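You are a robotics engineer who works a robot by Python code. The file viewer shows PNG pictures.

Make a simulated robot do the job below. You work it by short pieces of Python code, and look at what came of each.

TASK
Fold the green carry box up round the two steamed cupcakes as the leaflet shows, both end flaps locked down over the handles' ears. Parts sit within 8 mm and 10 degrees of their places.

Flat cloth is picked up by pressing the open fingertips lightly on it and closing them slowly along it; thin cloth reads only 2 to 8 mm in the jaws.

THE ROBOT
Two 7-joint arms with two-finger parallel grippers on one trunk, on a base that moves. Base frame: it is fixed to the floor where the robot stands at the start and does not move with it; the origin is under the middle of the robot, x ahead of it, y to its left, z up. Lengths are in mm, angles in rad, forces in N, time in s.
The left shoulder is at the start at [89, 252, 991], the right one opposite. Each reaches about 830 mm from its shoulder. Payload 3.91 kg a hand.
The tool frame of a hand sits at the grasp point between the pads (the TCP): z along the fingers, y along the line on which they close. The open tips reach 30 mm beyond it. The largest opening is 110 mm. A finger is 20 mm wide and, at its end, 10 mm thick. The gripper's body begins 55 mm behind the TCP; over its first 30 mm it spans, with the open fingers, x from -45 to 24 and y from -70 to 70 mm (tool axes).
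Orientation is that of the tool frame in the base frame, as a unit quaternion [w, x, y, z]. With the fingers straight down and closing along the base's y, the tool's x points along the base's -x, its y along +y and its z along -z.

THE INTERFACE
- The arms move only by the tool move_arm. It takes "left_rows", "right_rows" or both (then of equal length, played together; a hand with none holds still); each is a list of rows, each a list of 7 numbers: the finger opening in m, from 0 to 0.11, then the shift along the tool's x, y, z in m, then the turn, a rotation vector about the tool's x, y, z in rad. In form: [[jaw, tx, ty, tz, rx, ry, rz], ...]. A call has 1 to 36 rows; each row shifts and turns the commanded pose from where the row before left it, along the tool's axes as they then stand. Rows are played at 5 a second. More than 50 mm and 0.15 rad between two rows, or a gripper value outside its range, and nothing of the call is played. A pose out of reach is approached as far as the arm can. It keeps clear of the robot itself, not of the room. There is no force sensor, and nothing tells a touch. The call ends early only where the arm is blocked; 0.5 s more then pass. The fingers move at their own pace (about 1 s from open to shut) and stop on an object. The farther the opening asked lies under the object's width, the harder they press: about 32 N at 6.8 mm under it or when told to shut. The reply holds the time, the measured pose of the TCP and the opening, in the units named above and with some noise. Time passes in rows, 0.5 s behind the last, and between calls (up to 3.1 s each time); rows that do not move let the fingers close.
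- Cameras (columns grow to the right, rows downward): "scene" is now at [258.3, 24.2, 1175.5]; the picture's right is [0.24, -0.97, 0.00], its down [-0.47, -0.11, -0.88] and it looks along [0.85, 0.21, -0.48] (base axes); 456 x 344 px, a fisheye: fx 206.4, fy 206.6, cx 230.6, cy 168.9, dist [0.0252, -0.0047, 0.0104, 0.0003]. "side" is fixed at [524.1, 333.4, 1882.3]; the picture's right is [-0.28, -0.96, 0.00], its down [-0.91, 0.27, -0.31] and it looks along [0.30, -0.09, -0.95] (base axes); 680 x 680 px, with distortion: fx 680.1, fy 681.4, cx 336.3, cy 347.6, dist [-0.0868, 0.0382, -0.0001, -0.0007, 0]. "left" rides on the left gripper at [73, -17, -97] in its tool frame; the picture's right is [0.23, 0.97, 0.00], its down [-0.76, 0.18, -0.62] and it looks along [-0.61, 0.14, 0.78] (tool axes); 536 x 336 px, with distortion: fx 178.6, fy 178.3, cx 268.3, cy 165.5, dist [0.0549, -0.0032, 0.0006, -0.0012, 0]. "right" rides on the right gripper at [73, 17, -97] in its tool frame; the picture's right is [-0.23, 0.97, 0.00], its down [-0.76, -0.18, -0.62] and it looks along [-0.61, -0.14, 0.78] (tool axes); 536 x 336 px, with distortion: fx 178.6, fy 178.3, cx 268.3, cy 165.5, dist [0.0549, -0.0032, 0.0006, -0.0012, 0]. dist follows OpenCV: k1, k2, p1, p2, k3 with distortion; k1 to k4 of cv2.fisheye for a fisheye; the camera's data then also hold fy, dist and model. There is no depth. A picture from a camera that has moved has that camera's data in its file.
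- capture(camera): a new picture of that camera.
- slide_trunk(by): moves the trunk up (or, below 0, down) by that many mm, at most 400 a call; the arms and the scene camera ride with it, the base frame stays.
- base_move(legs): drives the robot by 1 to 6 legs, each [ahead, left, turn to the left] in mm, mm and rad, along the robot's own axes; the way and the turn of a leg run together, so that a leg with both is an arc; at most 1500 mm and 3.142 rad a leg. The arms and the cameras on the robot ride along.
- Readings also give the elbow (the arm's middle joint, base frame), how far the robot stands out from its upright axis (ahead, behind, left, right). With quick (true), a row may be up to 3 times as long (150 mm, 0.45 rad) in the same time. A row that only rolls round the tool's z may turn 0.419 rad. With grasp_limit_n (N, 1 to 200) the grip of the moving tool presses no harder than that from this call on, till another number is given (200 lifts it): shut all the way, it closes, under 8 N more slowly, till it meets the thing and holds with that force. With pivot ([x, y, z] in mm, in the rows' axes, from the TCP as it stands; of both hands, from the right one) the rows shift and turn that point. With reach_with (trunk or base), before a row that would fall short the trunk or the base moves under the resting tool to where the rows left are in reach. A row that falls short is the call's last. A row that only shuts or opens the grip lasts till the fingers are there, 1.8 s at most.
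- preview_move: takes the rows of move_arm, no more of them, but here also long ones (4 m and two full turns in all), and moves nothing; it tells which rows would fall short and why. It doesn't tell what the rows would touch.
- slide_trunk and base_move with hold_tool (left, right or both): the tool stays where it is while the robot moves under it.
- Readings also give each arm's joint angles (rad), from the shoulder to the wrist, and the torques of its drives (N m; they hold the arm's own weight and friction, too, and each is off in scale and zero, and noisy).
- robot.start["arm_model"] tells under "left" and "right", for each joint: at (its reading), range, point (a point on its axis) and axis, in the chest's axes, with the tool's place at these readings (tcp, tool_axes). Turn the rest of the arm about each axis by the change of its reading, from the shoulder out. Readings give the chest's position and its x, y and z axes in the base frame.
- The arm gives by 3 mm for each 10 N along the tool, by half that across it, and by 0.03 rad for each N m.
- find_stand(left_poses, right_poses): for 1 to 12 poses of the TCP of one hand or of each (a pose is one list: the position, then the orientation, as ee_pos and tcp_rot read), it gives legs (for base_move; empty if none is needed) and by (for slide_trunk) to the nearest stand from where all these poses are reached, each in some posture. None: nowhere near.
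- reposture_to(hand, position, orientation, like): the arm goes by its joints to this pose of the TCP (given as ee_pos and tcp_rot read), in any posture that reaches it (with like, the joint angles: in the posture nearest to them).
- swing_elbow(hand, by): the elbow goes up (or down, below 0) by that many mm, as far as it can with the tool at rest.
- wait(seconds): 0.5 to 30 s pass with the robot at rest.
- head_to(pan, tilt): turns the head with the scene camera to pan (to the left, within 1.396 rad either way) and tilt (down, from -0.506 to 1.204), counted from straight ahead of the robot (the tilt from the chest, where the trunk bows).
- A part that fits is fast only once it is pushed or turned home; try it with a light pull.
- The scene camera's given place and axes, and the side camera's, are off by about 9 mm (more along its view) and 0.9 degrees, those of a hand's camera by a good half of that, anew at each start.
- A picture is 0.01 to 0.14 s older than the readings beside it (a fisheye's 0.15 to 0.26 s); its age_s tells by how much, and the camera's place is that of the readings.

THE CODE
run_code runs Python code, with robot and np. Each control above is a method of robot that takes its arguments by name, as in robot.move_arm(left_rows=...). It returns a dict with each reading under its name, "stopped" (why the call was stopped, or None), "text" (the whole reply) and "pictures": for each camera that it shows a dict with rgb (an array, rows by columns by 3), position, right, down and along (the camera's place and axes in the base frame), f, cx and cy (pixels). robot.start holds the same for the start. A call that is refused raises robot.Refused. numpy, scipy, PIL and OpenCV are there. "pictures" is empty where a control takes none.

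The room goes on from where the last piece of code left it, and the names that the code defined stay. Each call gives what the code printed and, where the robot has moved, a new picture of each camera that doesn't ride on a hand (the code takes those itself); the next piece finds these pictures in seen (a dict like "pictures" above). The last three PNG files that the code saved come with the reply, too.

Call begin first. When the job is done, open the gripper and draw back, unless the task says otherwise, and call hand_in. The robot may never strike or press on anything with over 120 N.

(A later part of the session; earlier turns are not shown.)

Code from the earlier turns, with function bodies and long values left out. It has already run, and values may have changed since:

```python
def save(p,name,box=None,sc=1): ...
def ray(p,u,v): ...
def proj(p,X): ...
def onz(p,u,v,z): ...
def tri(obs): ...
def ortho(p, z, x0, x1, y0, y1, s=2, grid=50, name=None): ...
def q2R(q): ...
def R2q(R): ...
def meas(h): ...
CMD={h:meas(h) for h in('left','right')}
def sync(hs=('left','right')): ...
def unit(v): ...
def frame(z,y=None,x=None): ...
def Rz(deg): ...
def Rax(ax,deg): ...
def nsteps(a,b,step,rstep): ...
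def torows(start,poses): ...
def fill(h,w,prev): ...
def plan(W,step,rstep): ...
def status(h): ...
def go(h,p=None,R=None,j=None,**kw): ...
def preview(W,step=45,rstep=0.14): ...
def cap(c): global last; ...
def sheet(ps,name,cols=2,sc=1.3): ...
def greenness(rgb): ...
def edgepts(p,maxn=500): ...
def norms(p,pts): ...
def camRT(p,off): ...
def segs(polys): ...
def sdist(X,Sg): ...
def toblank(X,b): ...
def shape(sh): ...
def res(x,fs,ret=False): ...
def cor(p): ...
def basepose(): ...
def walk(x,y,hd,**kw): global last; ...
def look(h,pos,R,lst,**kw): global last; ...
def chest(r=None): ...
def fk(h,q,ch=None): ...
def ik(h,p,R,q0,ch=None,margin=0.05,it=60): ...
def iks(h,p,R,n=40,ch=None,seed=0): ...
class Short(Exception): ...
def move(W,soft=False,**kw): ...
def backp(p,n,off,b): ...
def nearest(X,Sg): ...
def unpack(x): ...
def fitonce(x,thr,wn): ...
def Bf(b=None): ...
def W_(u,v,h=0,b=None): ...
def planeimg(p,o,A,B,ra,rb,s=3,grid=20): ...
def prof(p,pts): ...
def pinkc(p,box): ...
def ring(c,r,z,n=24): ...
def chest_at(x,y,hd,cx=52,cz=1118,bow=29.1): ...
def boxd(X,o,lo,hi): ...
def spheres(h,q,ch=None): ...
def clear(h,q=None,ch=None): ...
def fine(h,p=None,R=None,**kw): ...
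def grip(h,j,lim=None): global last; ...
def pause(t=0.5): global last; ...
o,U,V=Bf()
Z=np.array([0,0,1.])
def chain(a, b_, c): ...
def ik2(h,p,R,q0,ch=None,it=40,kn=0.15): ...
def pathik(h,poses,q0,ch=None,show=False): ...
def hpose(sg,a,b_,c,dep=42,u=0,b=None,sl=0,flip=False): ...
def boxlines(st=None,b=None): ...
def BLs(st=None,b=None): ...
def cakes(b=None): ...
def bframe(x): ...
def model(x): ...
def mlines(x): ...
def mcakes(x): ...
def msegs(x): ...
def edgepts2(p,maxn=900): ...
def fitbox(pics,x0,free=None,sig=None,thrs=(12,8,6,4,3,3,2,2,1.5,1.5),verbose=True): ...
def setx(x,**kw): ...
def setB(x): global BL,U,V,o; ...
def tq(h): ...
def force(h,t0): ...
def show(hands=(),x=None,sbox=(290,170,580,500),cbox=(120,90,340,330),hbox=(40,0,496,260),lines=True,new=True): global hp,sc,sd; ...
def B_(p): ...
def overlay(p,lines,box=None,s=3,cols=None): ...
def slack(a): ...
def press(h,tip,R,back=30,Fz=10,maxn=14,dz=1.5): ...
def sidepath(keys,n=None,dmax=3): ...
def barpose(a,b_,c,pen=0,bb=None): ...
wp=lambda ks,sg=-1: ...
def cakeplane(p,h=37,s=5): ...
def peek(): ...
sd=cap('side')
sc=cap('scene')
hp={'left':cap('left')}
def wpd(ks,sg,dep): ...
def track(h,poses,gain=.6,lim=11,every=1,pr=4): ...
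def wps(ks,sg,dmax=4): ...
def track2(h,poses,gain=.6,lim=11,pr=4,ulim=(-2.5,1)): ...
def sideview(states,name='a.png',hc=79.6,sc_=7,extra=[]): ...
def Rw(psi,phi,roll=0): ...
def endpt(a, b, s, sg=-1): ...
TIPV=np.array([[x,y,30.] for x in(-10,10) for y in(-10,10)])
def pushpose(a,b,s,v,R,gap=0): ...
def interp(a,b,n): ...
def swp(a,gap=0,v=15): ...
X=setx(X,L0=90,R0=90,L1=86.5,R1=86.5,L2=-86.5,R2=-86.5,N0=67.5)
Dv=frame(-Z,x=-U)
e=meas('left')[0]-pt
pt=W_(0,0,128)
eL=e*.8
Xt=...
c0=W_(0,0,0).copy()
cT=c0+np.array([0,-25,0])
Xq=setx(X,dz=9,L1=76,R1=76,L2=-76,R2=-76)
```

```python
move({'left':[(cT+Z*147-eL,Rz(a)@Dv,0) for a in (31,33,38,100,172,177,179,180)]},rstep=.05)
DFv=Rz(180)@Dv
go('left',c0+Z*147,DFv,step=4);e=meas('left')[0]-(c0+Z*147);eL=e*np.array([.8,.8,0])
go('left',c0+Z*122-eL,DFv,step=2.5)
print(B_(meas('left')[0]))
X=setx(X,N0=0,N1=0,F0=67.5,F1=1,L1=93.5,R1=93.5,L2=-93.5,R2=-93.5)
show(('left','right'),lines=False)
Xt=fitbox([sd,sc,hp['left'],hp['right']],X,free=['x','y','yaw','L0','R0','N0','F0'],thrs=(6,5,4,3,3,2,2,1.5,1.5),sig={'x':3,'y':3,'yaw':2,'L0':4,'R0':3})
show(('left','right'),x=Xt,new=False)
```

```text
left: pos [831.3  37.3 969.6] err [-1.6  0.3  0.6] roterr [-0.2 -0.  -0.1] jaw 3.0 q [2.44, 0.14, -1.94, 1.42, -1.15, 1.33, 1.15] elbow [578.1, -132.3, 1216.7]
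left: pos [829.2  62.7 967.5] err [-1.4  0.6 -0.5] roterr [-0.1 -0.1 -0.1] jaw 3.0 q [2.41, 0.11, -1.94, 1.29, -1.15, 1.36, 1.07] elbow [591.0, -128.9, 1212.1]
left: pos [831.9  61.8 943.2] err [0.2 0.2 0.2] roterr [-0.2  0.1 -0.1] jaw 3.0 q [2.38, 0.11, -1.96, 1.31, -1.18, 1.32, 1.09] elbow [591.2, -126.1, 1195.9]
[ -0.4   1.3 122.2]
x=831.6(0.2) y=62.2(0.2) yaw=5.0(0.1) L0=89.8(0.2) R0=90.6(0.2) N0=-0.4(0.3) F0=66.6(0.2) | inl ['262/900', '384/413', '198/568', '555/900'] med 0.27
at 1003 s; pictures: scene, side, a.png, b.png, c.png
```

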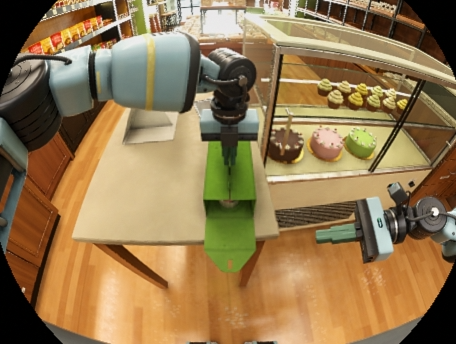

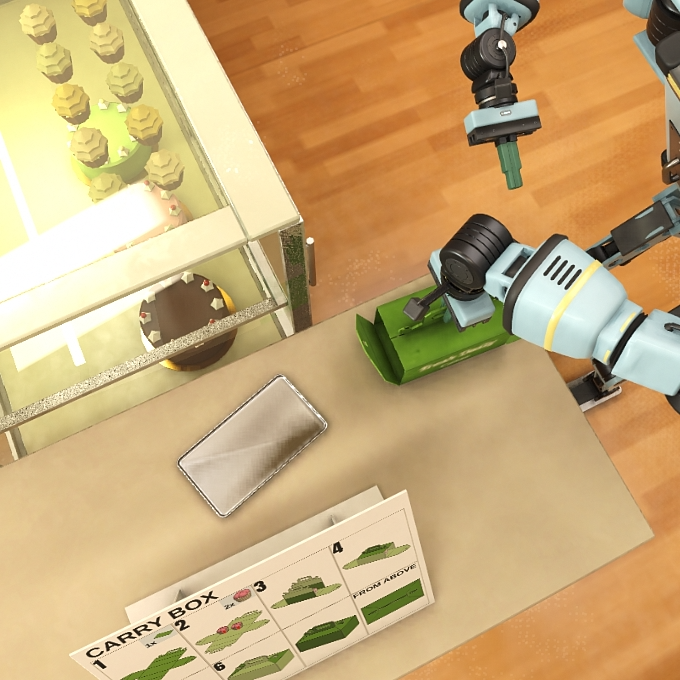

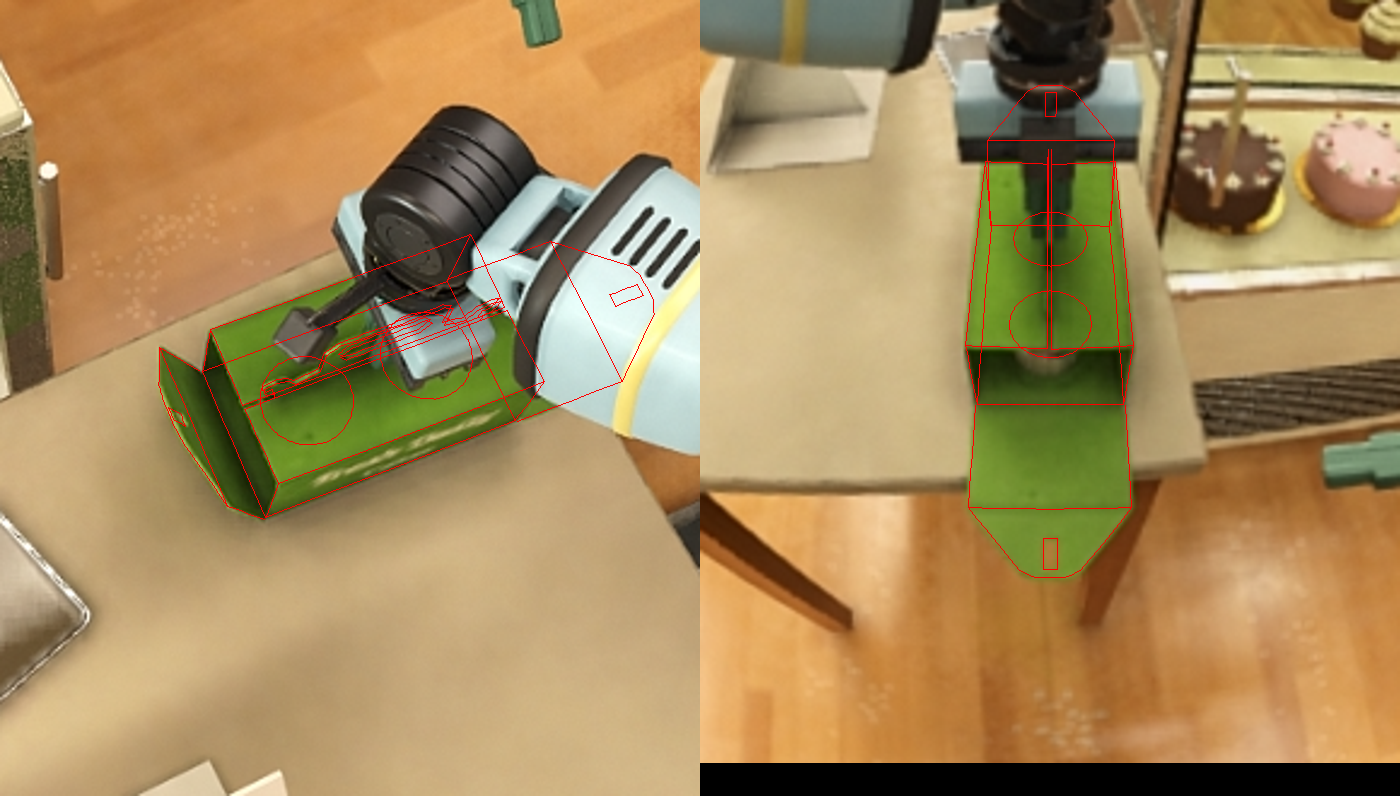

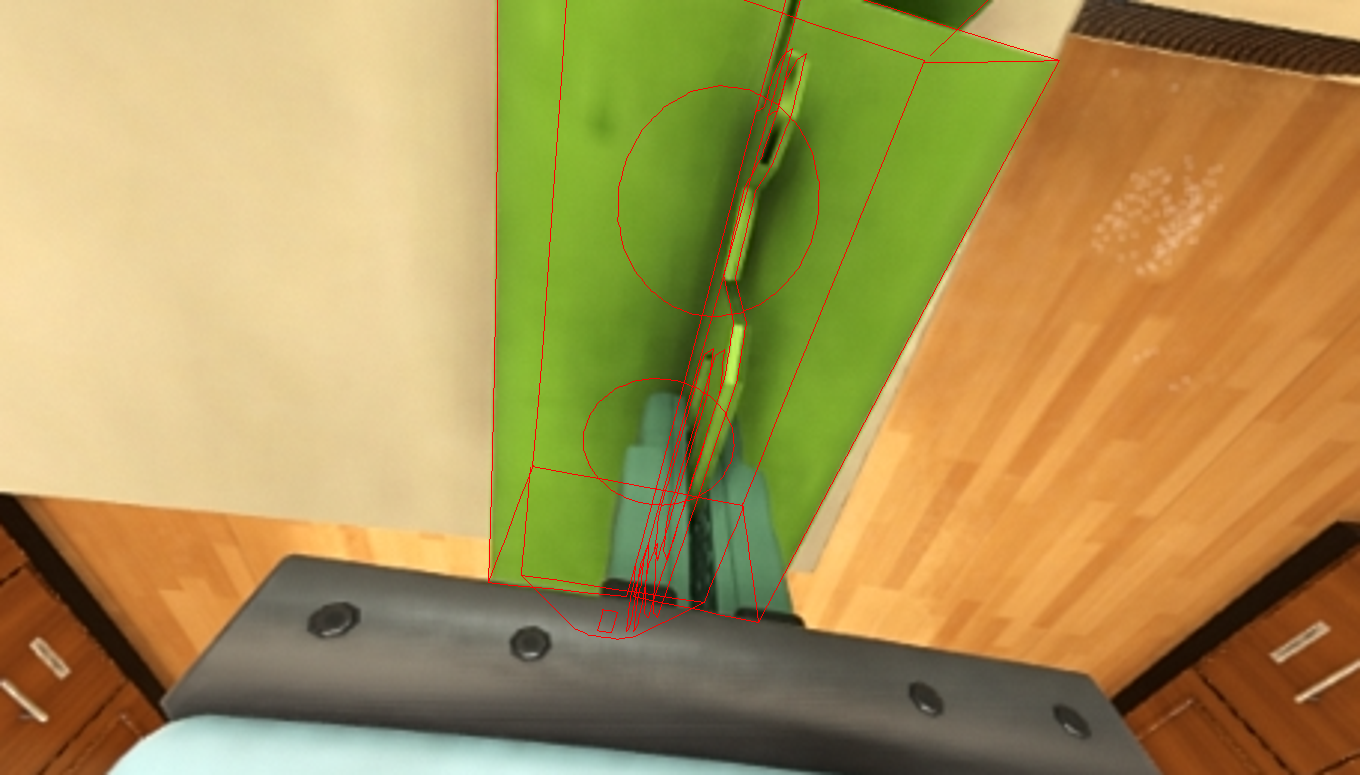

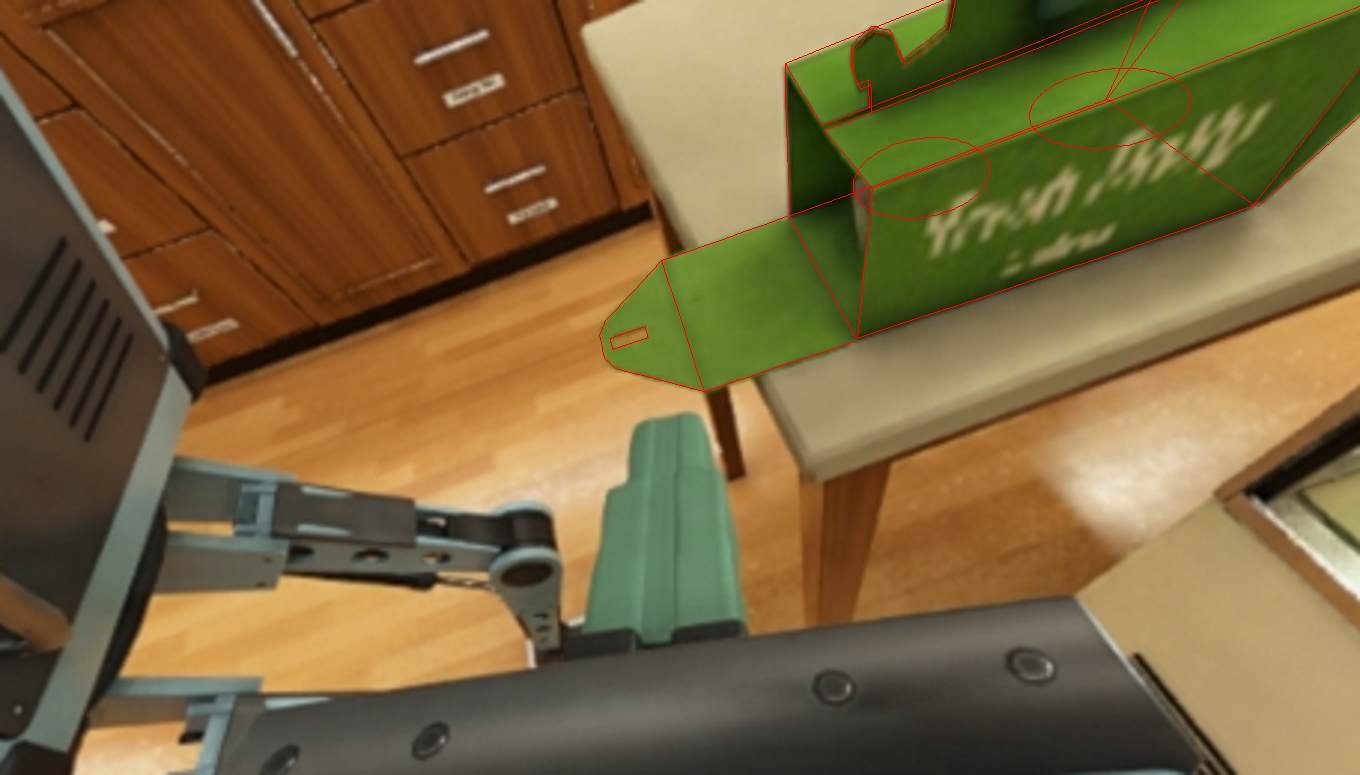

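```python
X[:3]=[831.6,62.1,5.1];setB(X)
p0,R0=swp(0,gap=14)
move({'right':[(p0+V*90+Z*50,R0,0),(p0+V*70,R0,0),(p0,R0,0)]},step=15,rstep=.06)
pB=cap('right')
move({'right':[swp(a) for a in range(0,41,4)]},step=8,rstep=.05)
show(('left','right'),lines=False)
Xt=fitbox([sd,sc,hp['left'],hp['right']],setx(X,N0=41,N1=1),free=['x','y','yaw','pitchV','dz','L0','R0','N0','N1'],thrs=(6,5,4,3,3,2,2,1.5,1.5),sig={'x':3,'y':3,'yaw':2,'L0':4,'R0':3})
show(('right',),x=Xt,new=False,hbox=(150,0,536,260));save(overlay(pB,mlines(X)+mcakes(X),(150,0,536,260),3.5),'c.png')
```

```text
right: pos [ 893.7 -138.1  794.5] err [-0.8 -1.5 -2.3] roterr [ 0.2 -0.3 -0.1] jaw 0.1 q [1.09, 0.87, -1.42, 1.99, -0.03, 0.34, -2.43] elbow [1355.4, -244.4, 908.5]
right: pos [ 892.1 -119.9  882. ] err [-0.6 -2.4 -1.2] roterr [ 0.  -0.  -0.1] jaw 0.1 q [1.9, 0.92, -1.97, 2.29, 0.06, -0.05, -2.08] elbow [1358.5, -155.8, 1054.5]
x=831.6(0.1) y=62.3(0.2) yaw=4.6(0.1) pitchV=-0.3(0.1) dz=-0.8(0.3) L0=89.5(0.2) R0=89.1(0.2) N0=39.9(0.3) N1=1.0(0.6) | inl ['274/900', '283/306', '170/567', '520/900'] med 0.32
at 1010 s; pictures: scene, side, a.png, b.png, c.png
```

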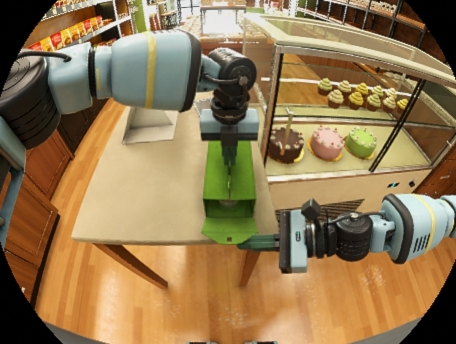

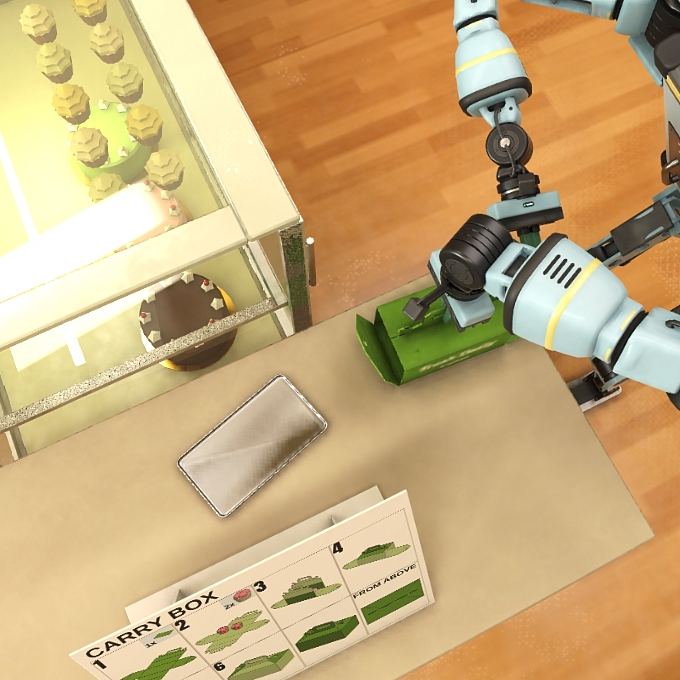

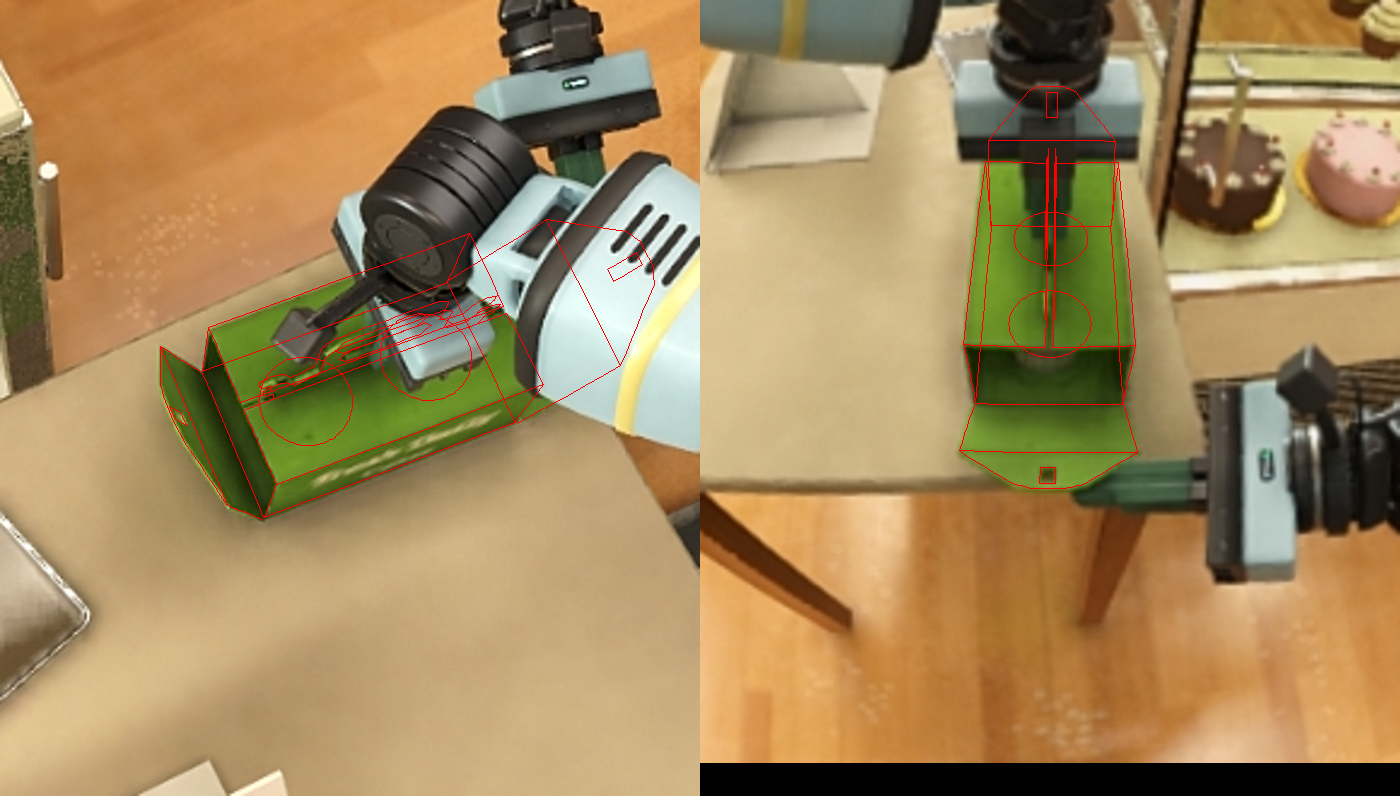

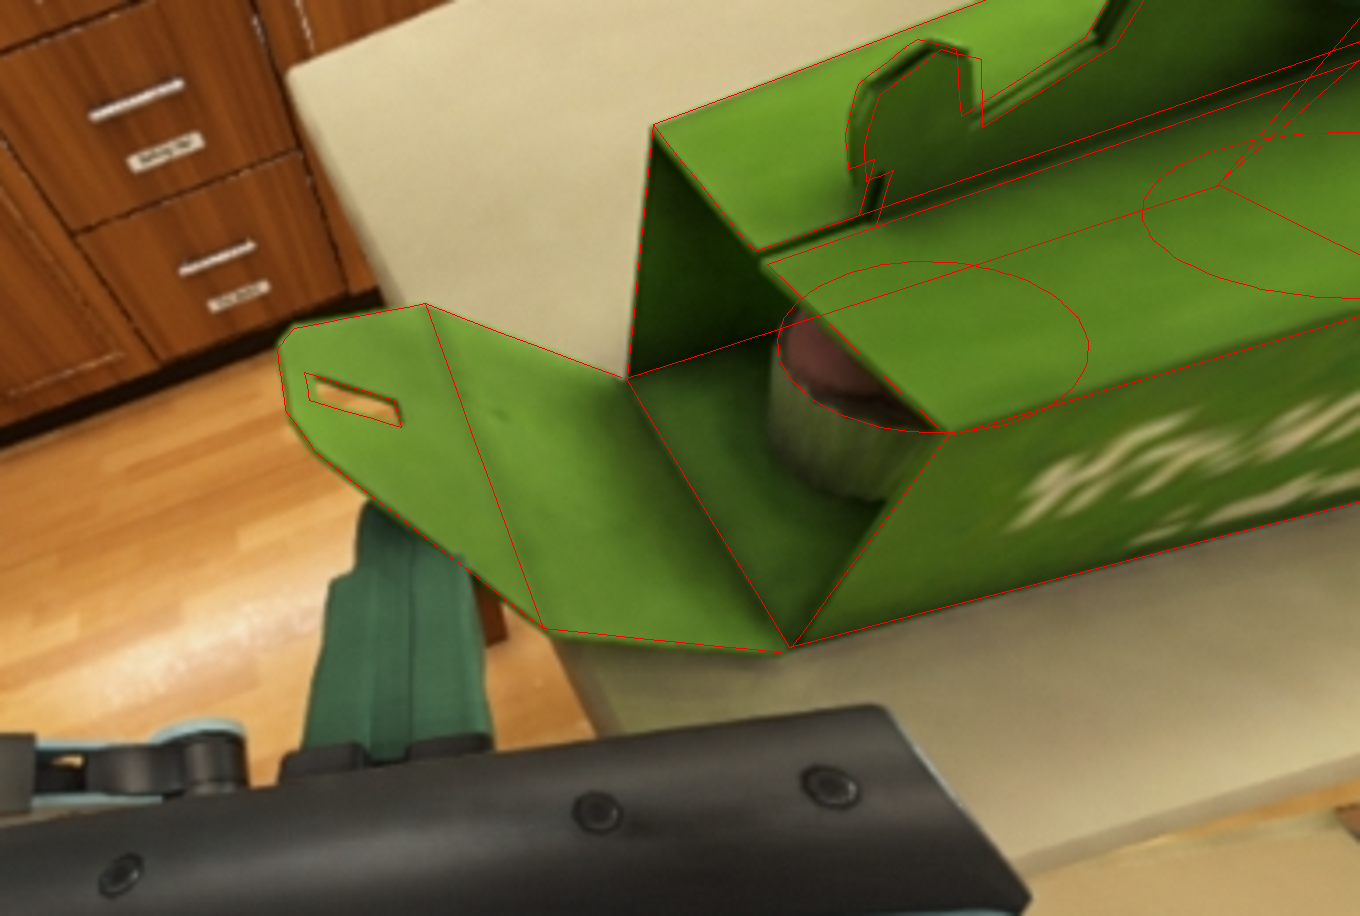

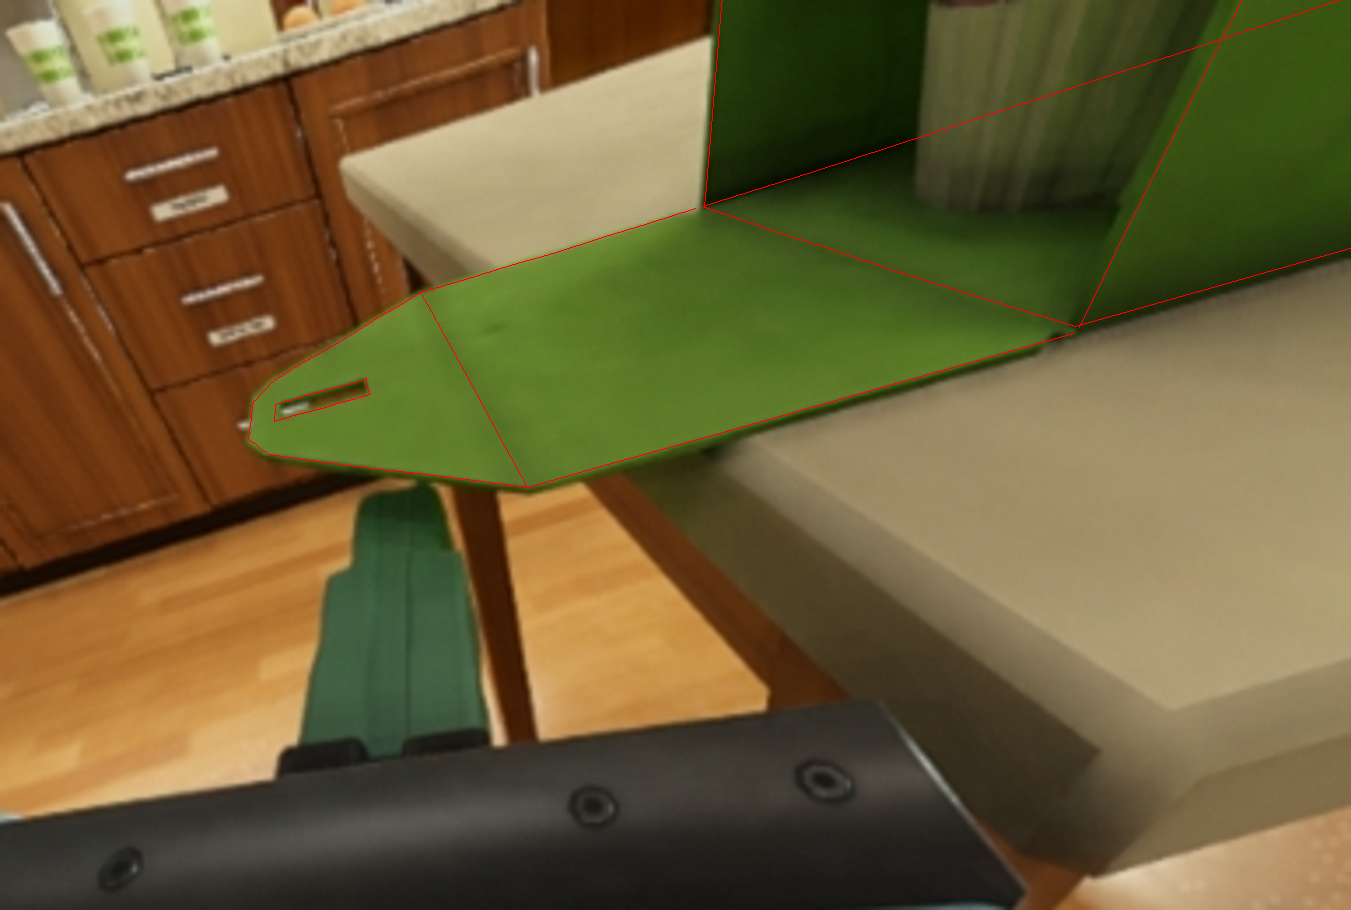

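```python
pts=[onz(cor(pB),150+x/3.5,y/3.5,822.5) for x,y in ((917,195),(950,208),(1000,213),(1060,209),(1110,203))]
P2=np.array([B_(p)[:2] for p in pts]);print(P2, np.linalg.norm(P2-[-44.5,0],axis=1))
move({'right':[swp(a) for a in list(range(44,85,4))+[86,88,90]]},step=8,rstep=.05)
pause(30);pause(20)
show(('left','right'),lines=False)
Xt=fitbox([sd,sc,hp['left'],hp['right']],setx(X,N0=90,N1=0),free=['x','y','yaw','L0','R0','N0','N1'],thrs=(6,5,4,3,3,2,2,1.5,1.5),sig={'x':3,'y':3,'yaw':2,'L0':4,'R0':3})
show(('right',),x=Xt,new=False,hbox=(200,20,450,220))
```

```text
[[-67.7 -11.8]
 [-70.4   1.1]
 [-68.6  11.2]
 [-63.2  17.6]
 [-58.   21.4]] [26.1 26.  26.6 25.6 25.3]
right: pos [882.4 -46.  921.5] err [ 0.2 -1.6 -2.1] roterr [-0.1  0.1  0.1] jaw 0.1 q [2.2, 0.8, -2.1, 2.11, 0.16, 0.11, -1.93] elbow [1330.4, -128.6, 1119.5]
x=830.8(0.1) y=63.1(0.2) yaw=5.2(0.1) L0=90.0(0.1) R0=90.0(0.1) N0=88.2(0.3) N1=3.9(0.6) | inl ['268/900', '195/195', '133/571', '453/900'] med 0.27
at 1063 s; pictures: scene, side, c.png, a.png, b.png
```

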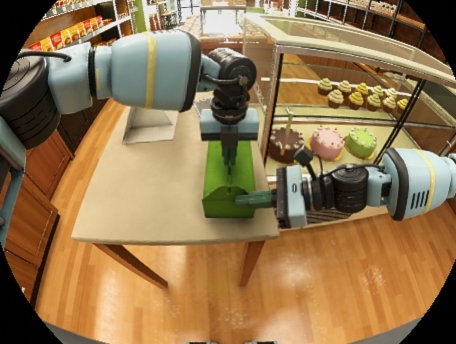

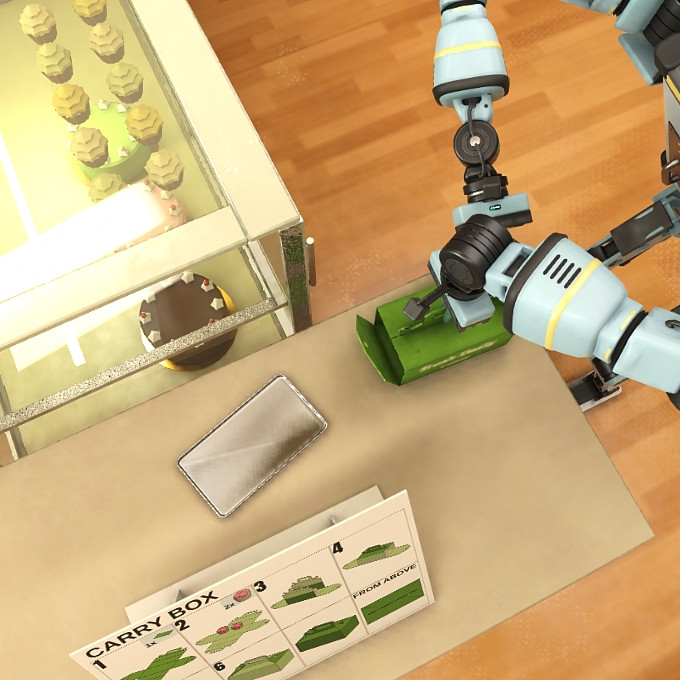

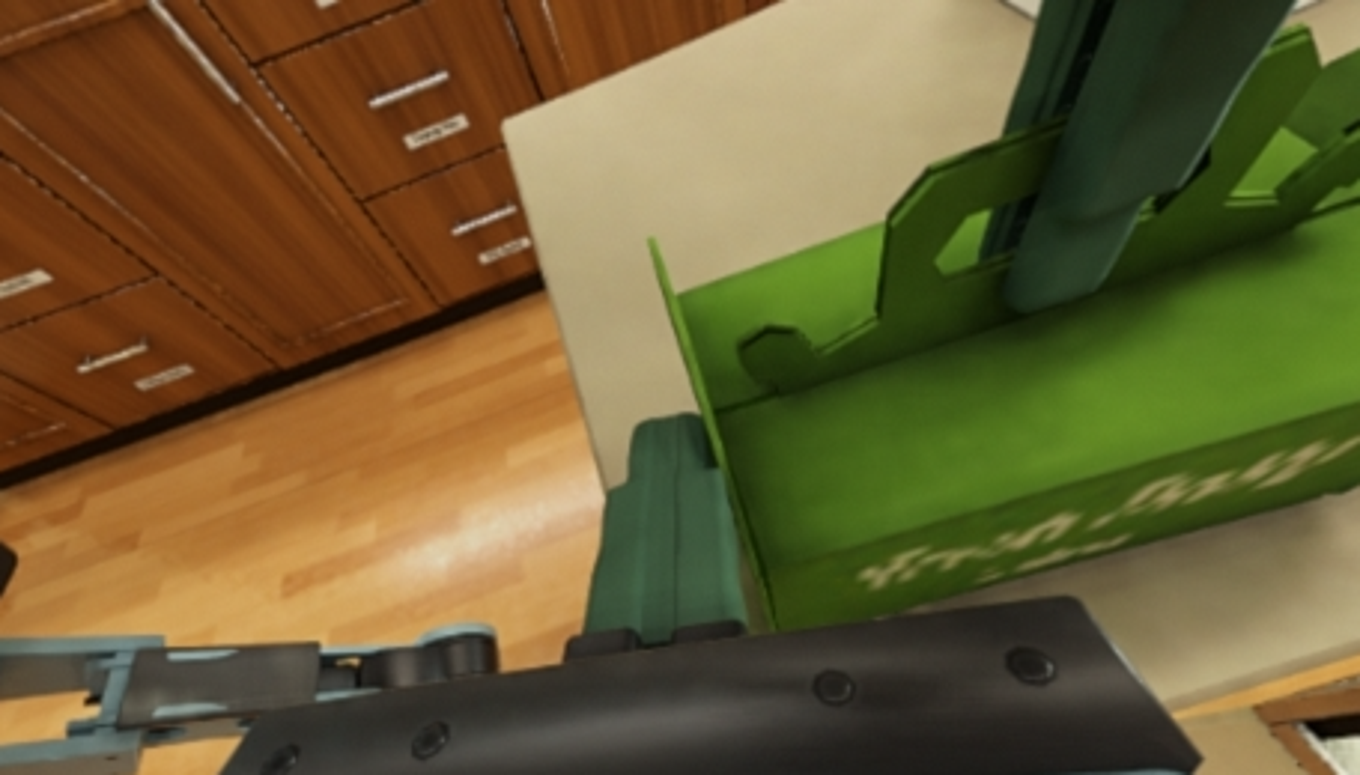

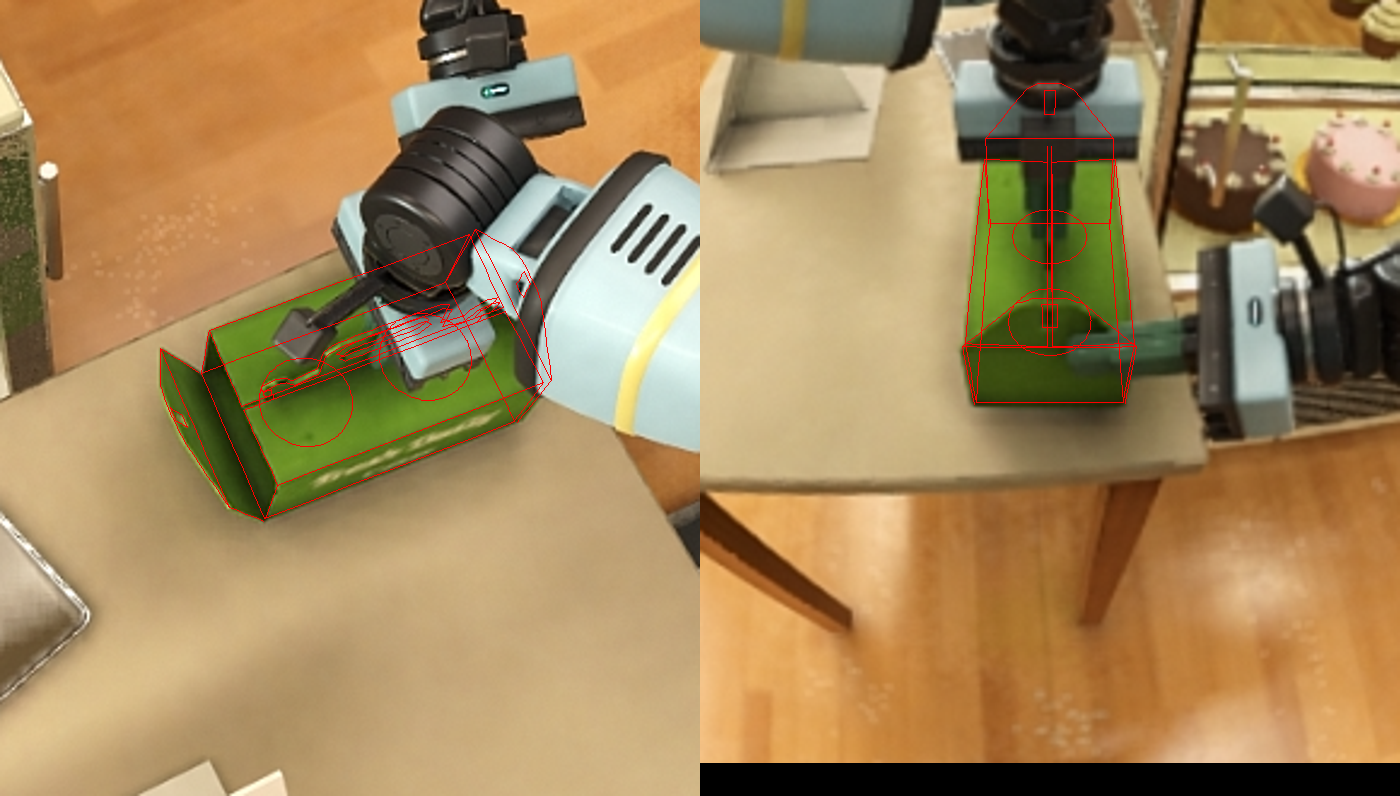

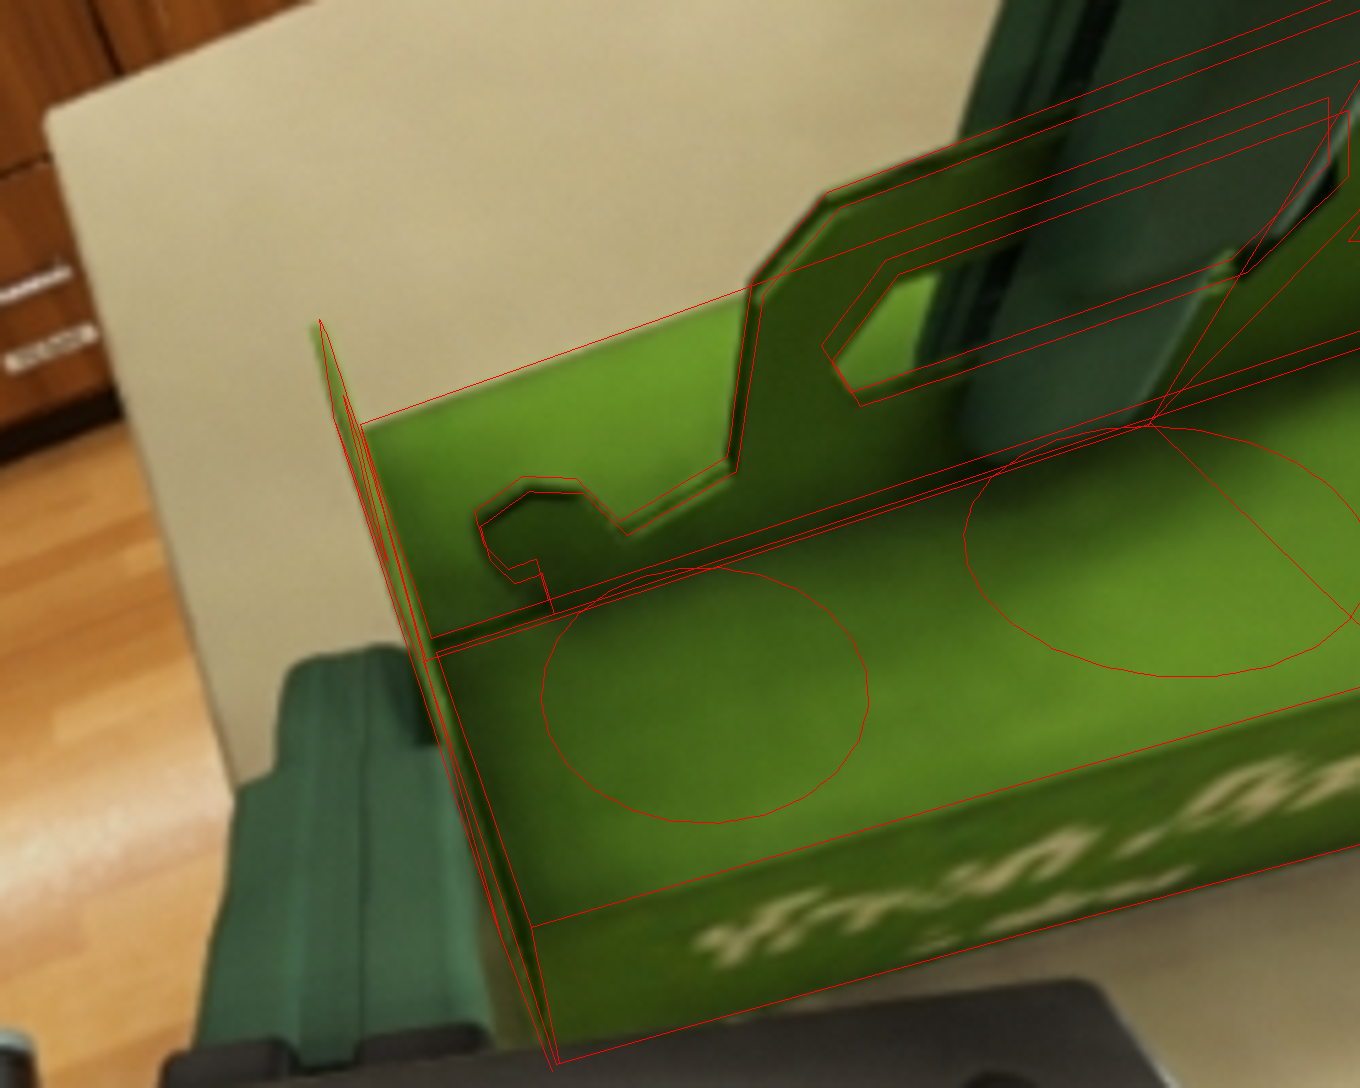

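```python
X[:3]=[831.0,62.8,5.15];setB(X)
pc,Rc=CMD['left'];go('left',pc+Z*4.3,Rc,step=2,tol=9);print(B_(meas('left')[0]))
X=setx(X,L1=89.3,R1=89.3,L2=-89.3,R2=-89.3)
move({'right':[swp(a) for a in range(86,61,-4)]},step=8,rstep=.05)
RL=Rw(72,32)
def lk(a,b,s=33,v=19,gap=0):
    q,n=endpt(a,b,s);N=n[0]*U+n[1]*Z;c=W_(q[0],v,q[1])+N*(1+gap)
    Vx=TIPV@RL.T;m=Vx[np.argmin(Vx@(-.7*U+.7*Z))]
    return c-m,RL
move({'right':[lk(66,0,gap=8)]},step=8,rstep=.05)
eR=meas('right')[0]-CMD['right'][0]
def lko(*a,**k):
    p,R=lk(*a,**k);return p-eR*.8,R
move({'right':[lko(*k) for k in sidepath([(66,0),(89,6),(89,30)],dmax=3)]},step=8,rstep=.05)
show(('left','right'),lines=False)
Xt=fitbox([sd,sc,hp['left'],hp['right']],setx(X,N0=90,N1=29),free=['x','y','yaw','L0','R0','N0','N1'],thrs=(6,5,4,3,3,2,2,1.5,1.5),sig={'x':3,'y':3,'yaw':2,'L0':4,'R0':3})
show(('right',),x=Xt,new=False,hbox=(200,20,450,220));sheet([overlay(sc,[],(195,150,275,225),8),overlay(hp['right'],[],(250,80,370,192),5.3)],'c.png',2,1)
```

```text
left: pos [830.2  61.5 946.8] err [-1.5 -0.1 -0.5] roterr [-0.3 -0.  -0.1] jaw 3.0 q [2.4, 0.1, -1.98, 1.31, -1.15, 1.31, 1.08] elbow [594.5, -127.6, 1200.1]
[ -1.2  -0.9 125.8]
right: pos [889.  -89.5 901.2] err [-0.4 -2.6 -3.1] roterr [-0.1  0.1  0.1] jaw 0.1 q [2.1, 0.86, -2.07, 2.23, 0.1, 0.0, -1.98] elbow [1343.3, -140.2, 1095.8]
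right: pos [ 880.4 -102.4  945.2] err [-0.6 -1.6 -2.2] roterr [-0.  -0.1  0.1] jaw 0.1 q [2.39, 0.77, -2.14, 2.42, 0.44, -0.36, -1.96] elbow [1323.4, -129.8, 1165.3]
right: pos [874.6 -32.2 956.8] err [-0.6 -1.5 -2.4] roterr [0.1 0.  0.2] jaw 0.1 q [2.52, 0.67, -2.25, 2.18, 0.54, -0.11, -1.97] elbow [1296.4, -123.8, 1204.4]
x=830.5(0.1) y=63.0(0.2) yaw=5.3(0.1) L0=90.4(0.1) R0=89.7(0.1) N0=89.4(0.3) N1=28.2(7.2) | inl ['261/900', '213/222', '185/562', '530/706'] med 0.26
at 1071 s; pictures: scene, side, a.png, b.png, c.png
```

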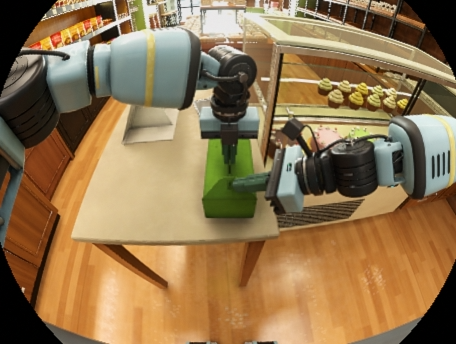

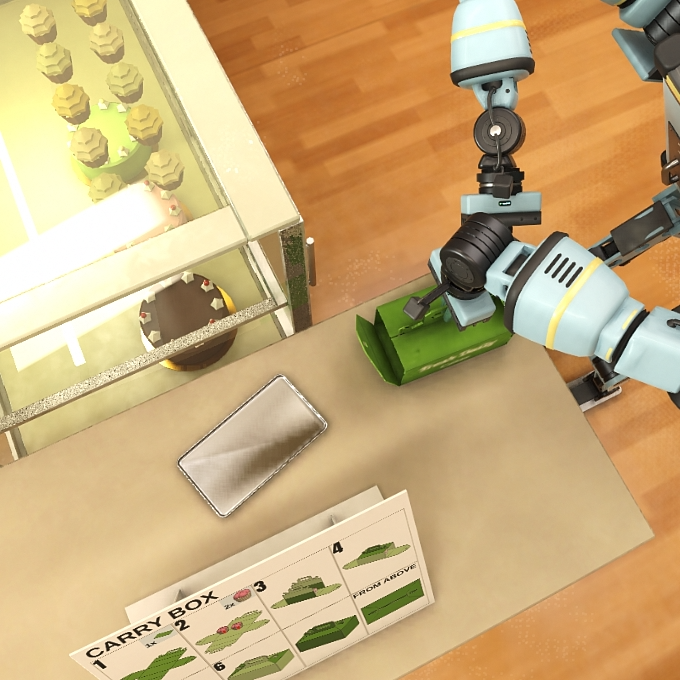

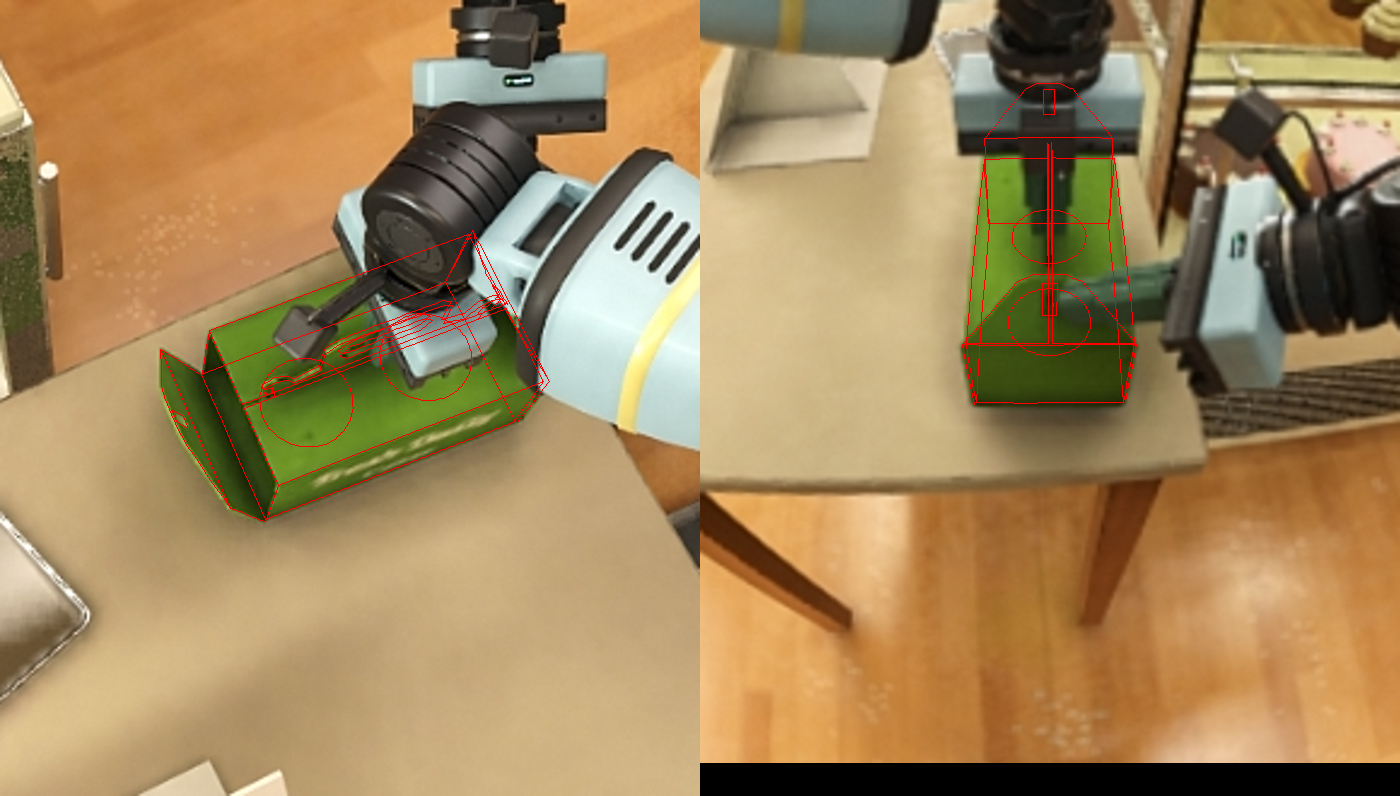

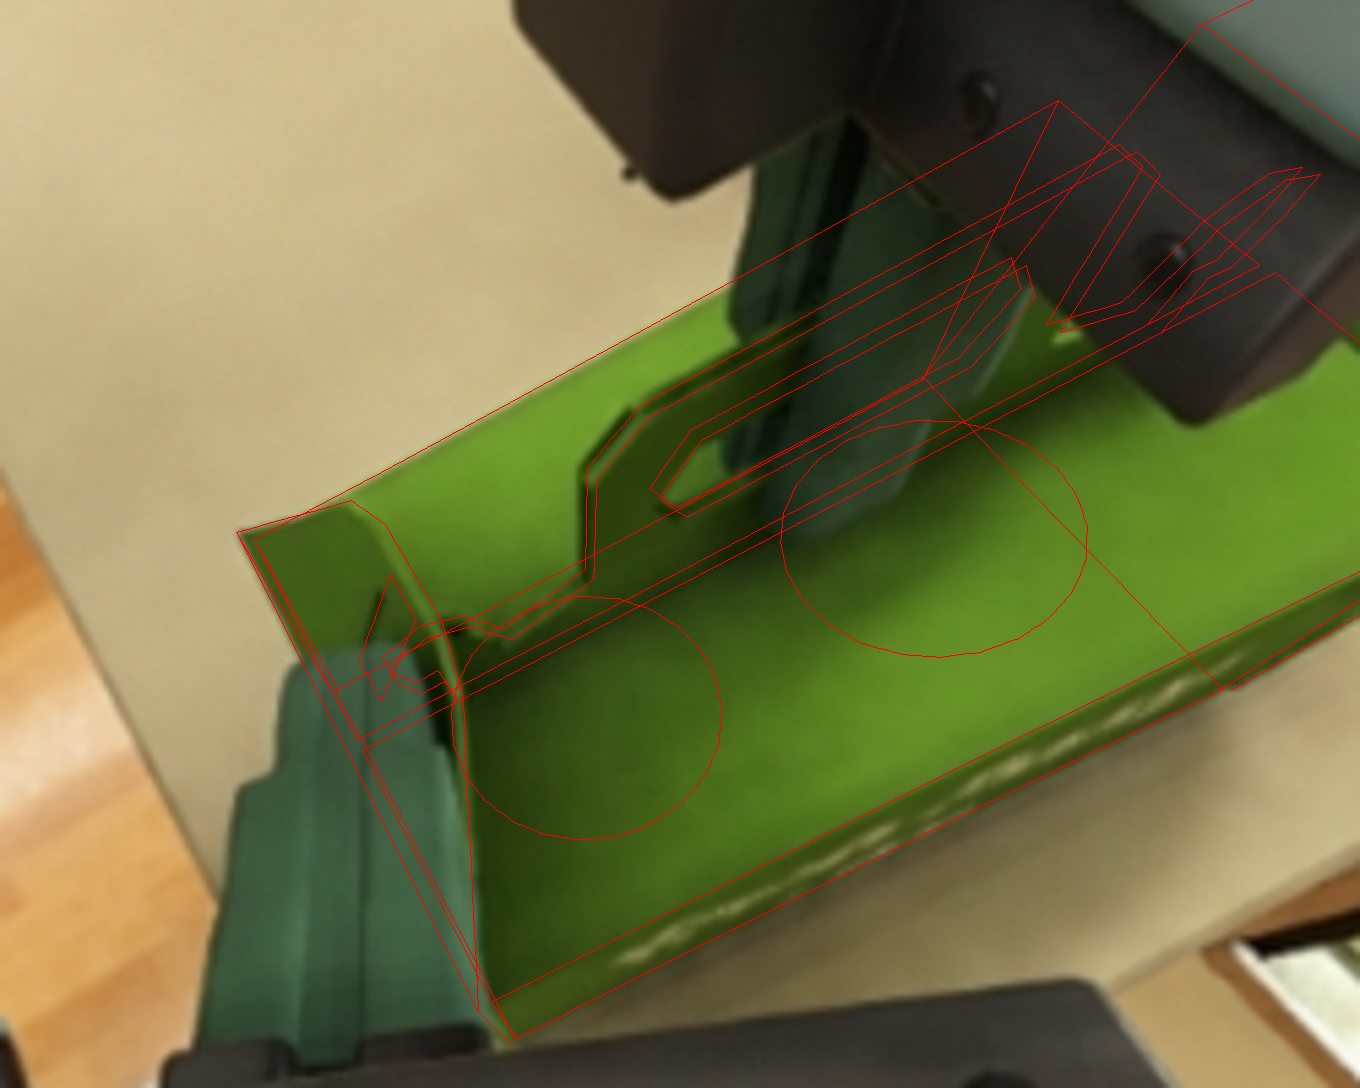

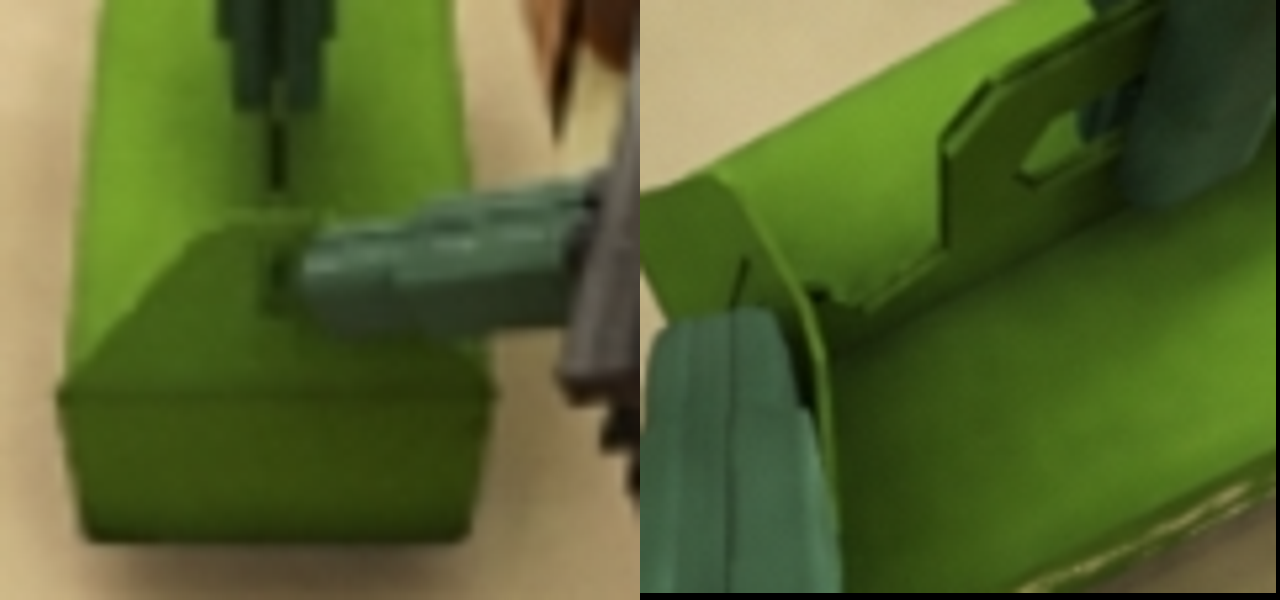

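```python
pc,Rc=CMD['left'];go('left',pc+Z*1,Rc,step=2,tol=9,verbose=False)
tR1=tq('right');tL1=tq('left')
for b,v in ((34,20),(38,21),(43,22),(48,22),(53,22)):
    go('right',*lko(88,b,v=v),verbose=False,tol=9);print(b,meas('right')[0]-lk(88,b,v=v)[0],force('right',tR1),force('left',tL1))
def look(x):
    global Xt
    show(('left','right'),lines=False)
    Xt=fitbox([sd,sc,hp['left'],hp['right']],x,free=['x','y','yaw','L0','R0','N0','N1'],thrs=(6,5,4,3,3,2,2,1.5,1.5),sig={'x':3,'y':3,'yaw':2,'L0':4,'R0':3,'N0':4,'N1':6})
    show(('right',),x=Xt,new=False,hbox=(200,20,450,220));sheet([overlay(sc,[],(195,150,275,225),8),overlay(hp['right'],[],(230,80,350,192),5.3)],'c.png',2,1)
look(setx(X,N0=88,N1=52))
```

```text
34 [-0.3  0.8  1.3] [ 0.6 -0.6 -0.7] [ 0.2  0.1 -0.9]
38 [ 1.3  1.  -1.2] [-0.1  0.9 -1.3] [-1.6  0.2 -0.9]
43 [ 1.3 -0.3 -0.9] [-2.9  2.4 -1.5] [-0.7 -0.4 -1.6]
48 [ 0.  -1.6  0.1] [-2.3  4.  -1.8] [ 0.6 -1.8 -1.9]
53 [ 1.5 -1.  -1.2] [-2.7  5.  -1.1] [ 1.4 -3.2 -2.3]
x=831.2(0.1) y=63.6(0.2) yaw=5.8(0.1) L0=88.9(0.2) R0=91.2(0.1) N0=89.5(0.2) N1=47.9(4.7) | inl ['219/900', '210/213', '208/556', '513/796'] med 0.28
at 1074 s; pictures: scene, side, a.png, b.png, c.png
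```

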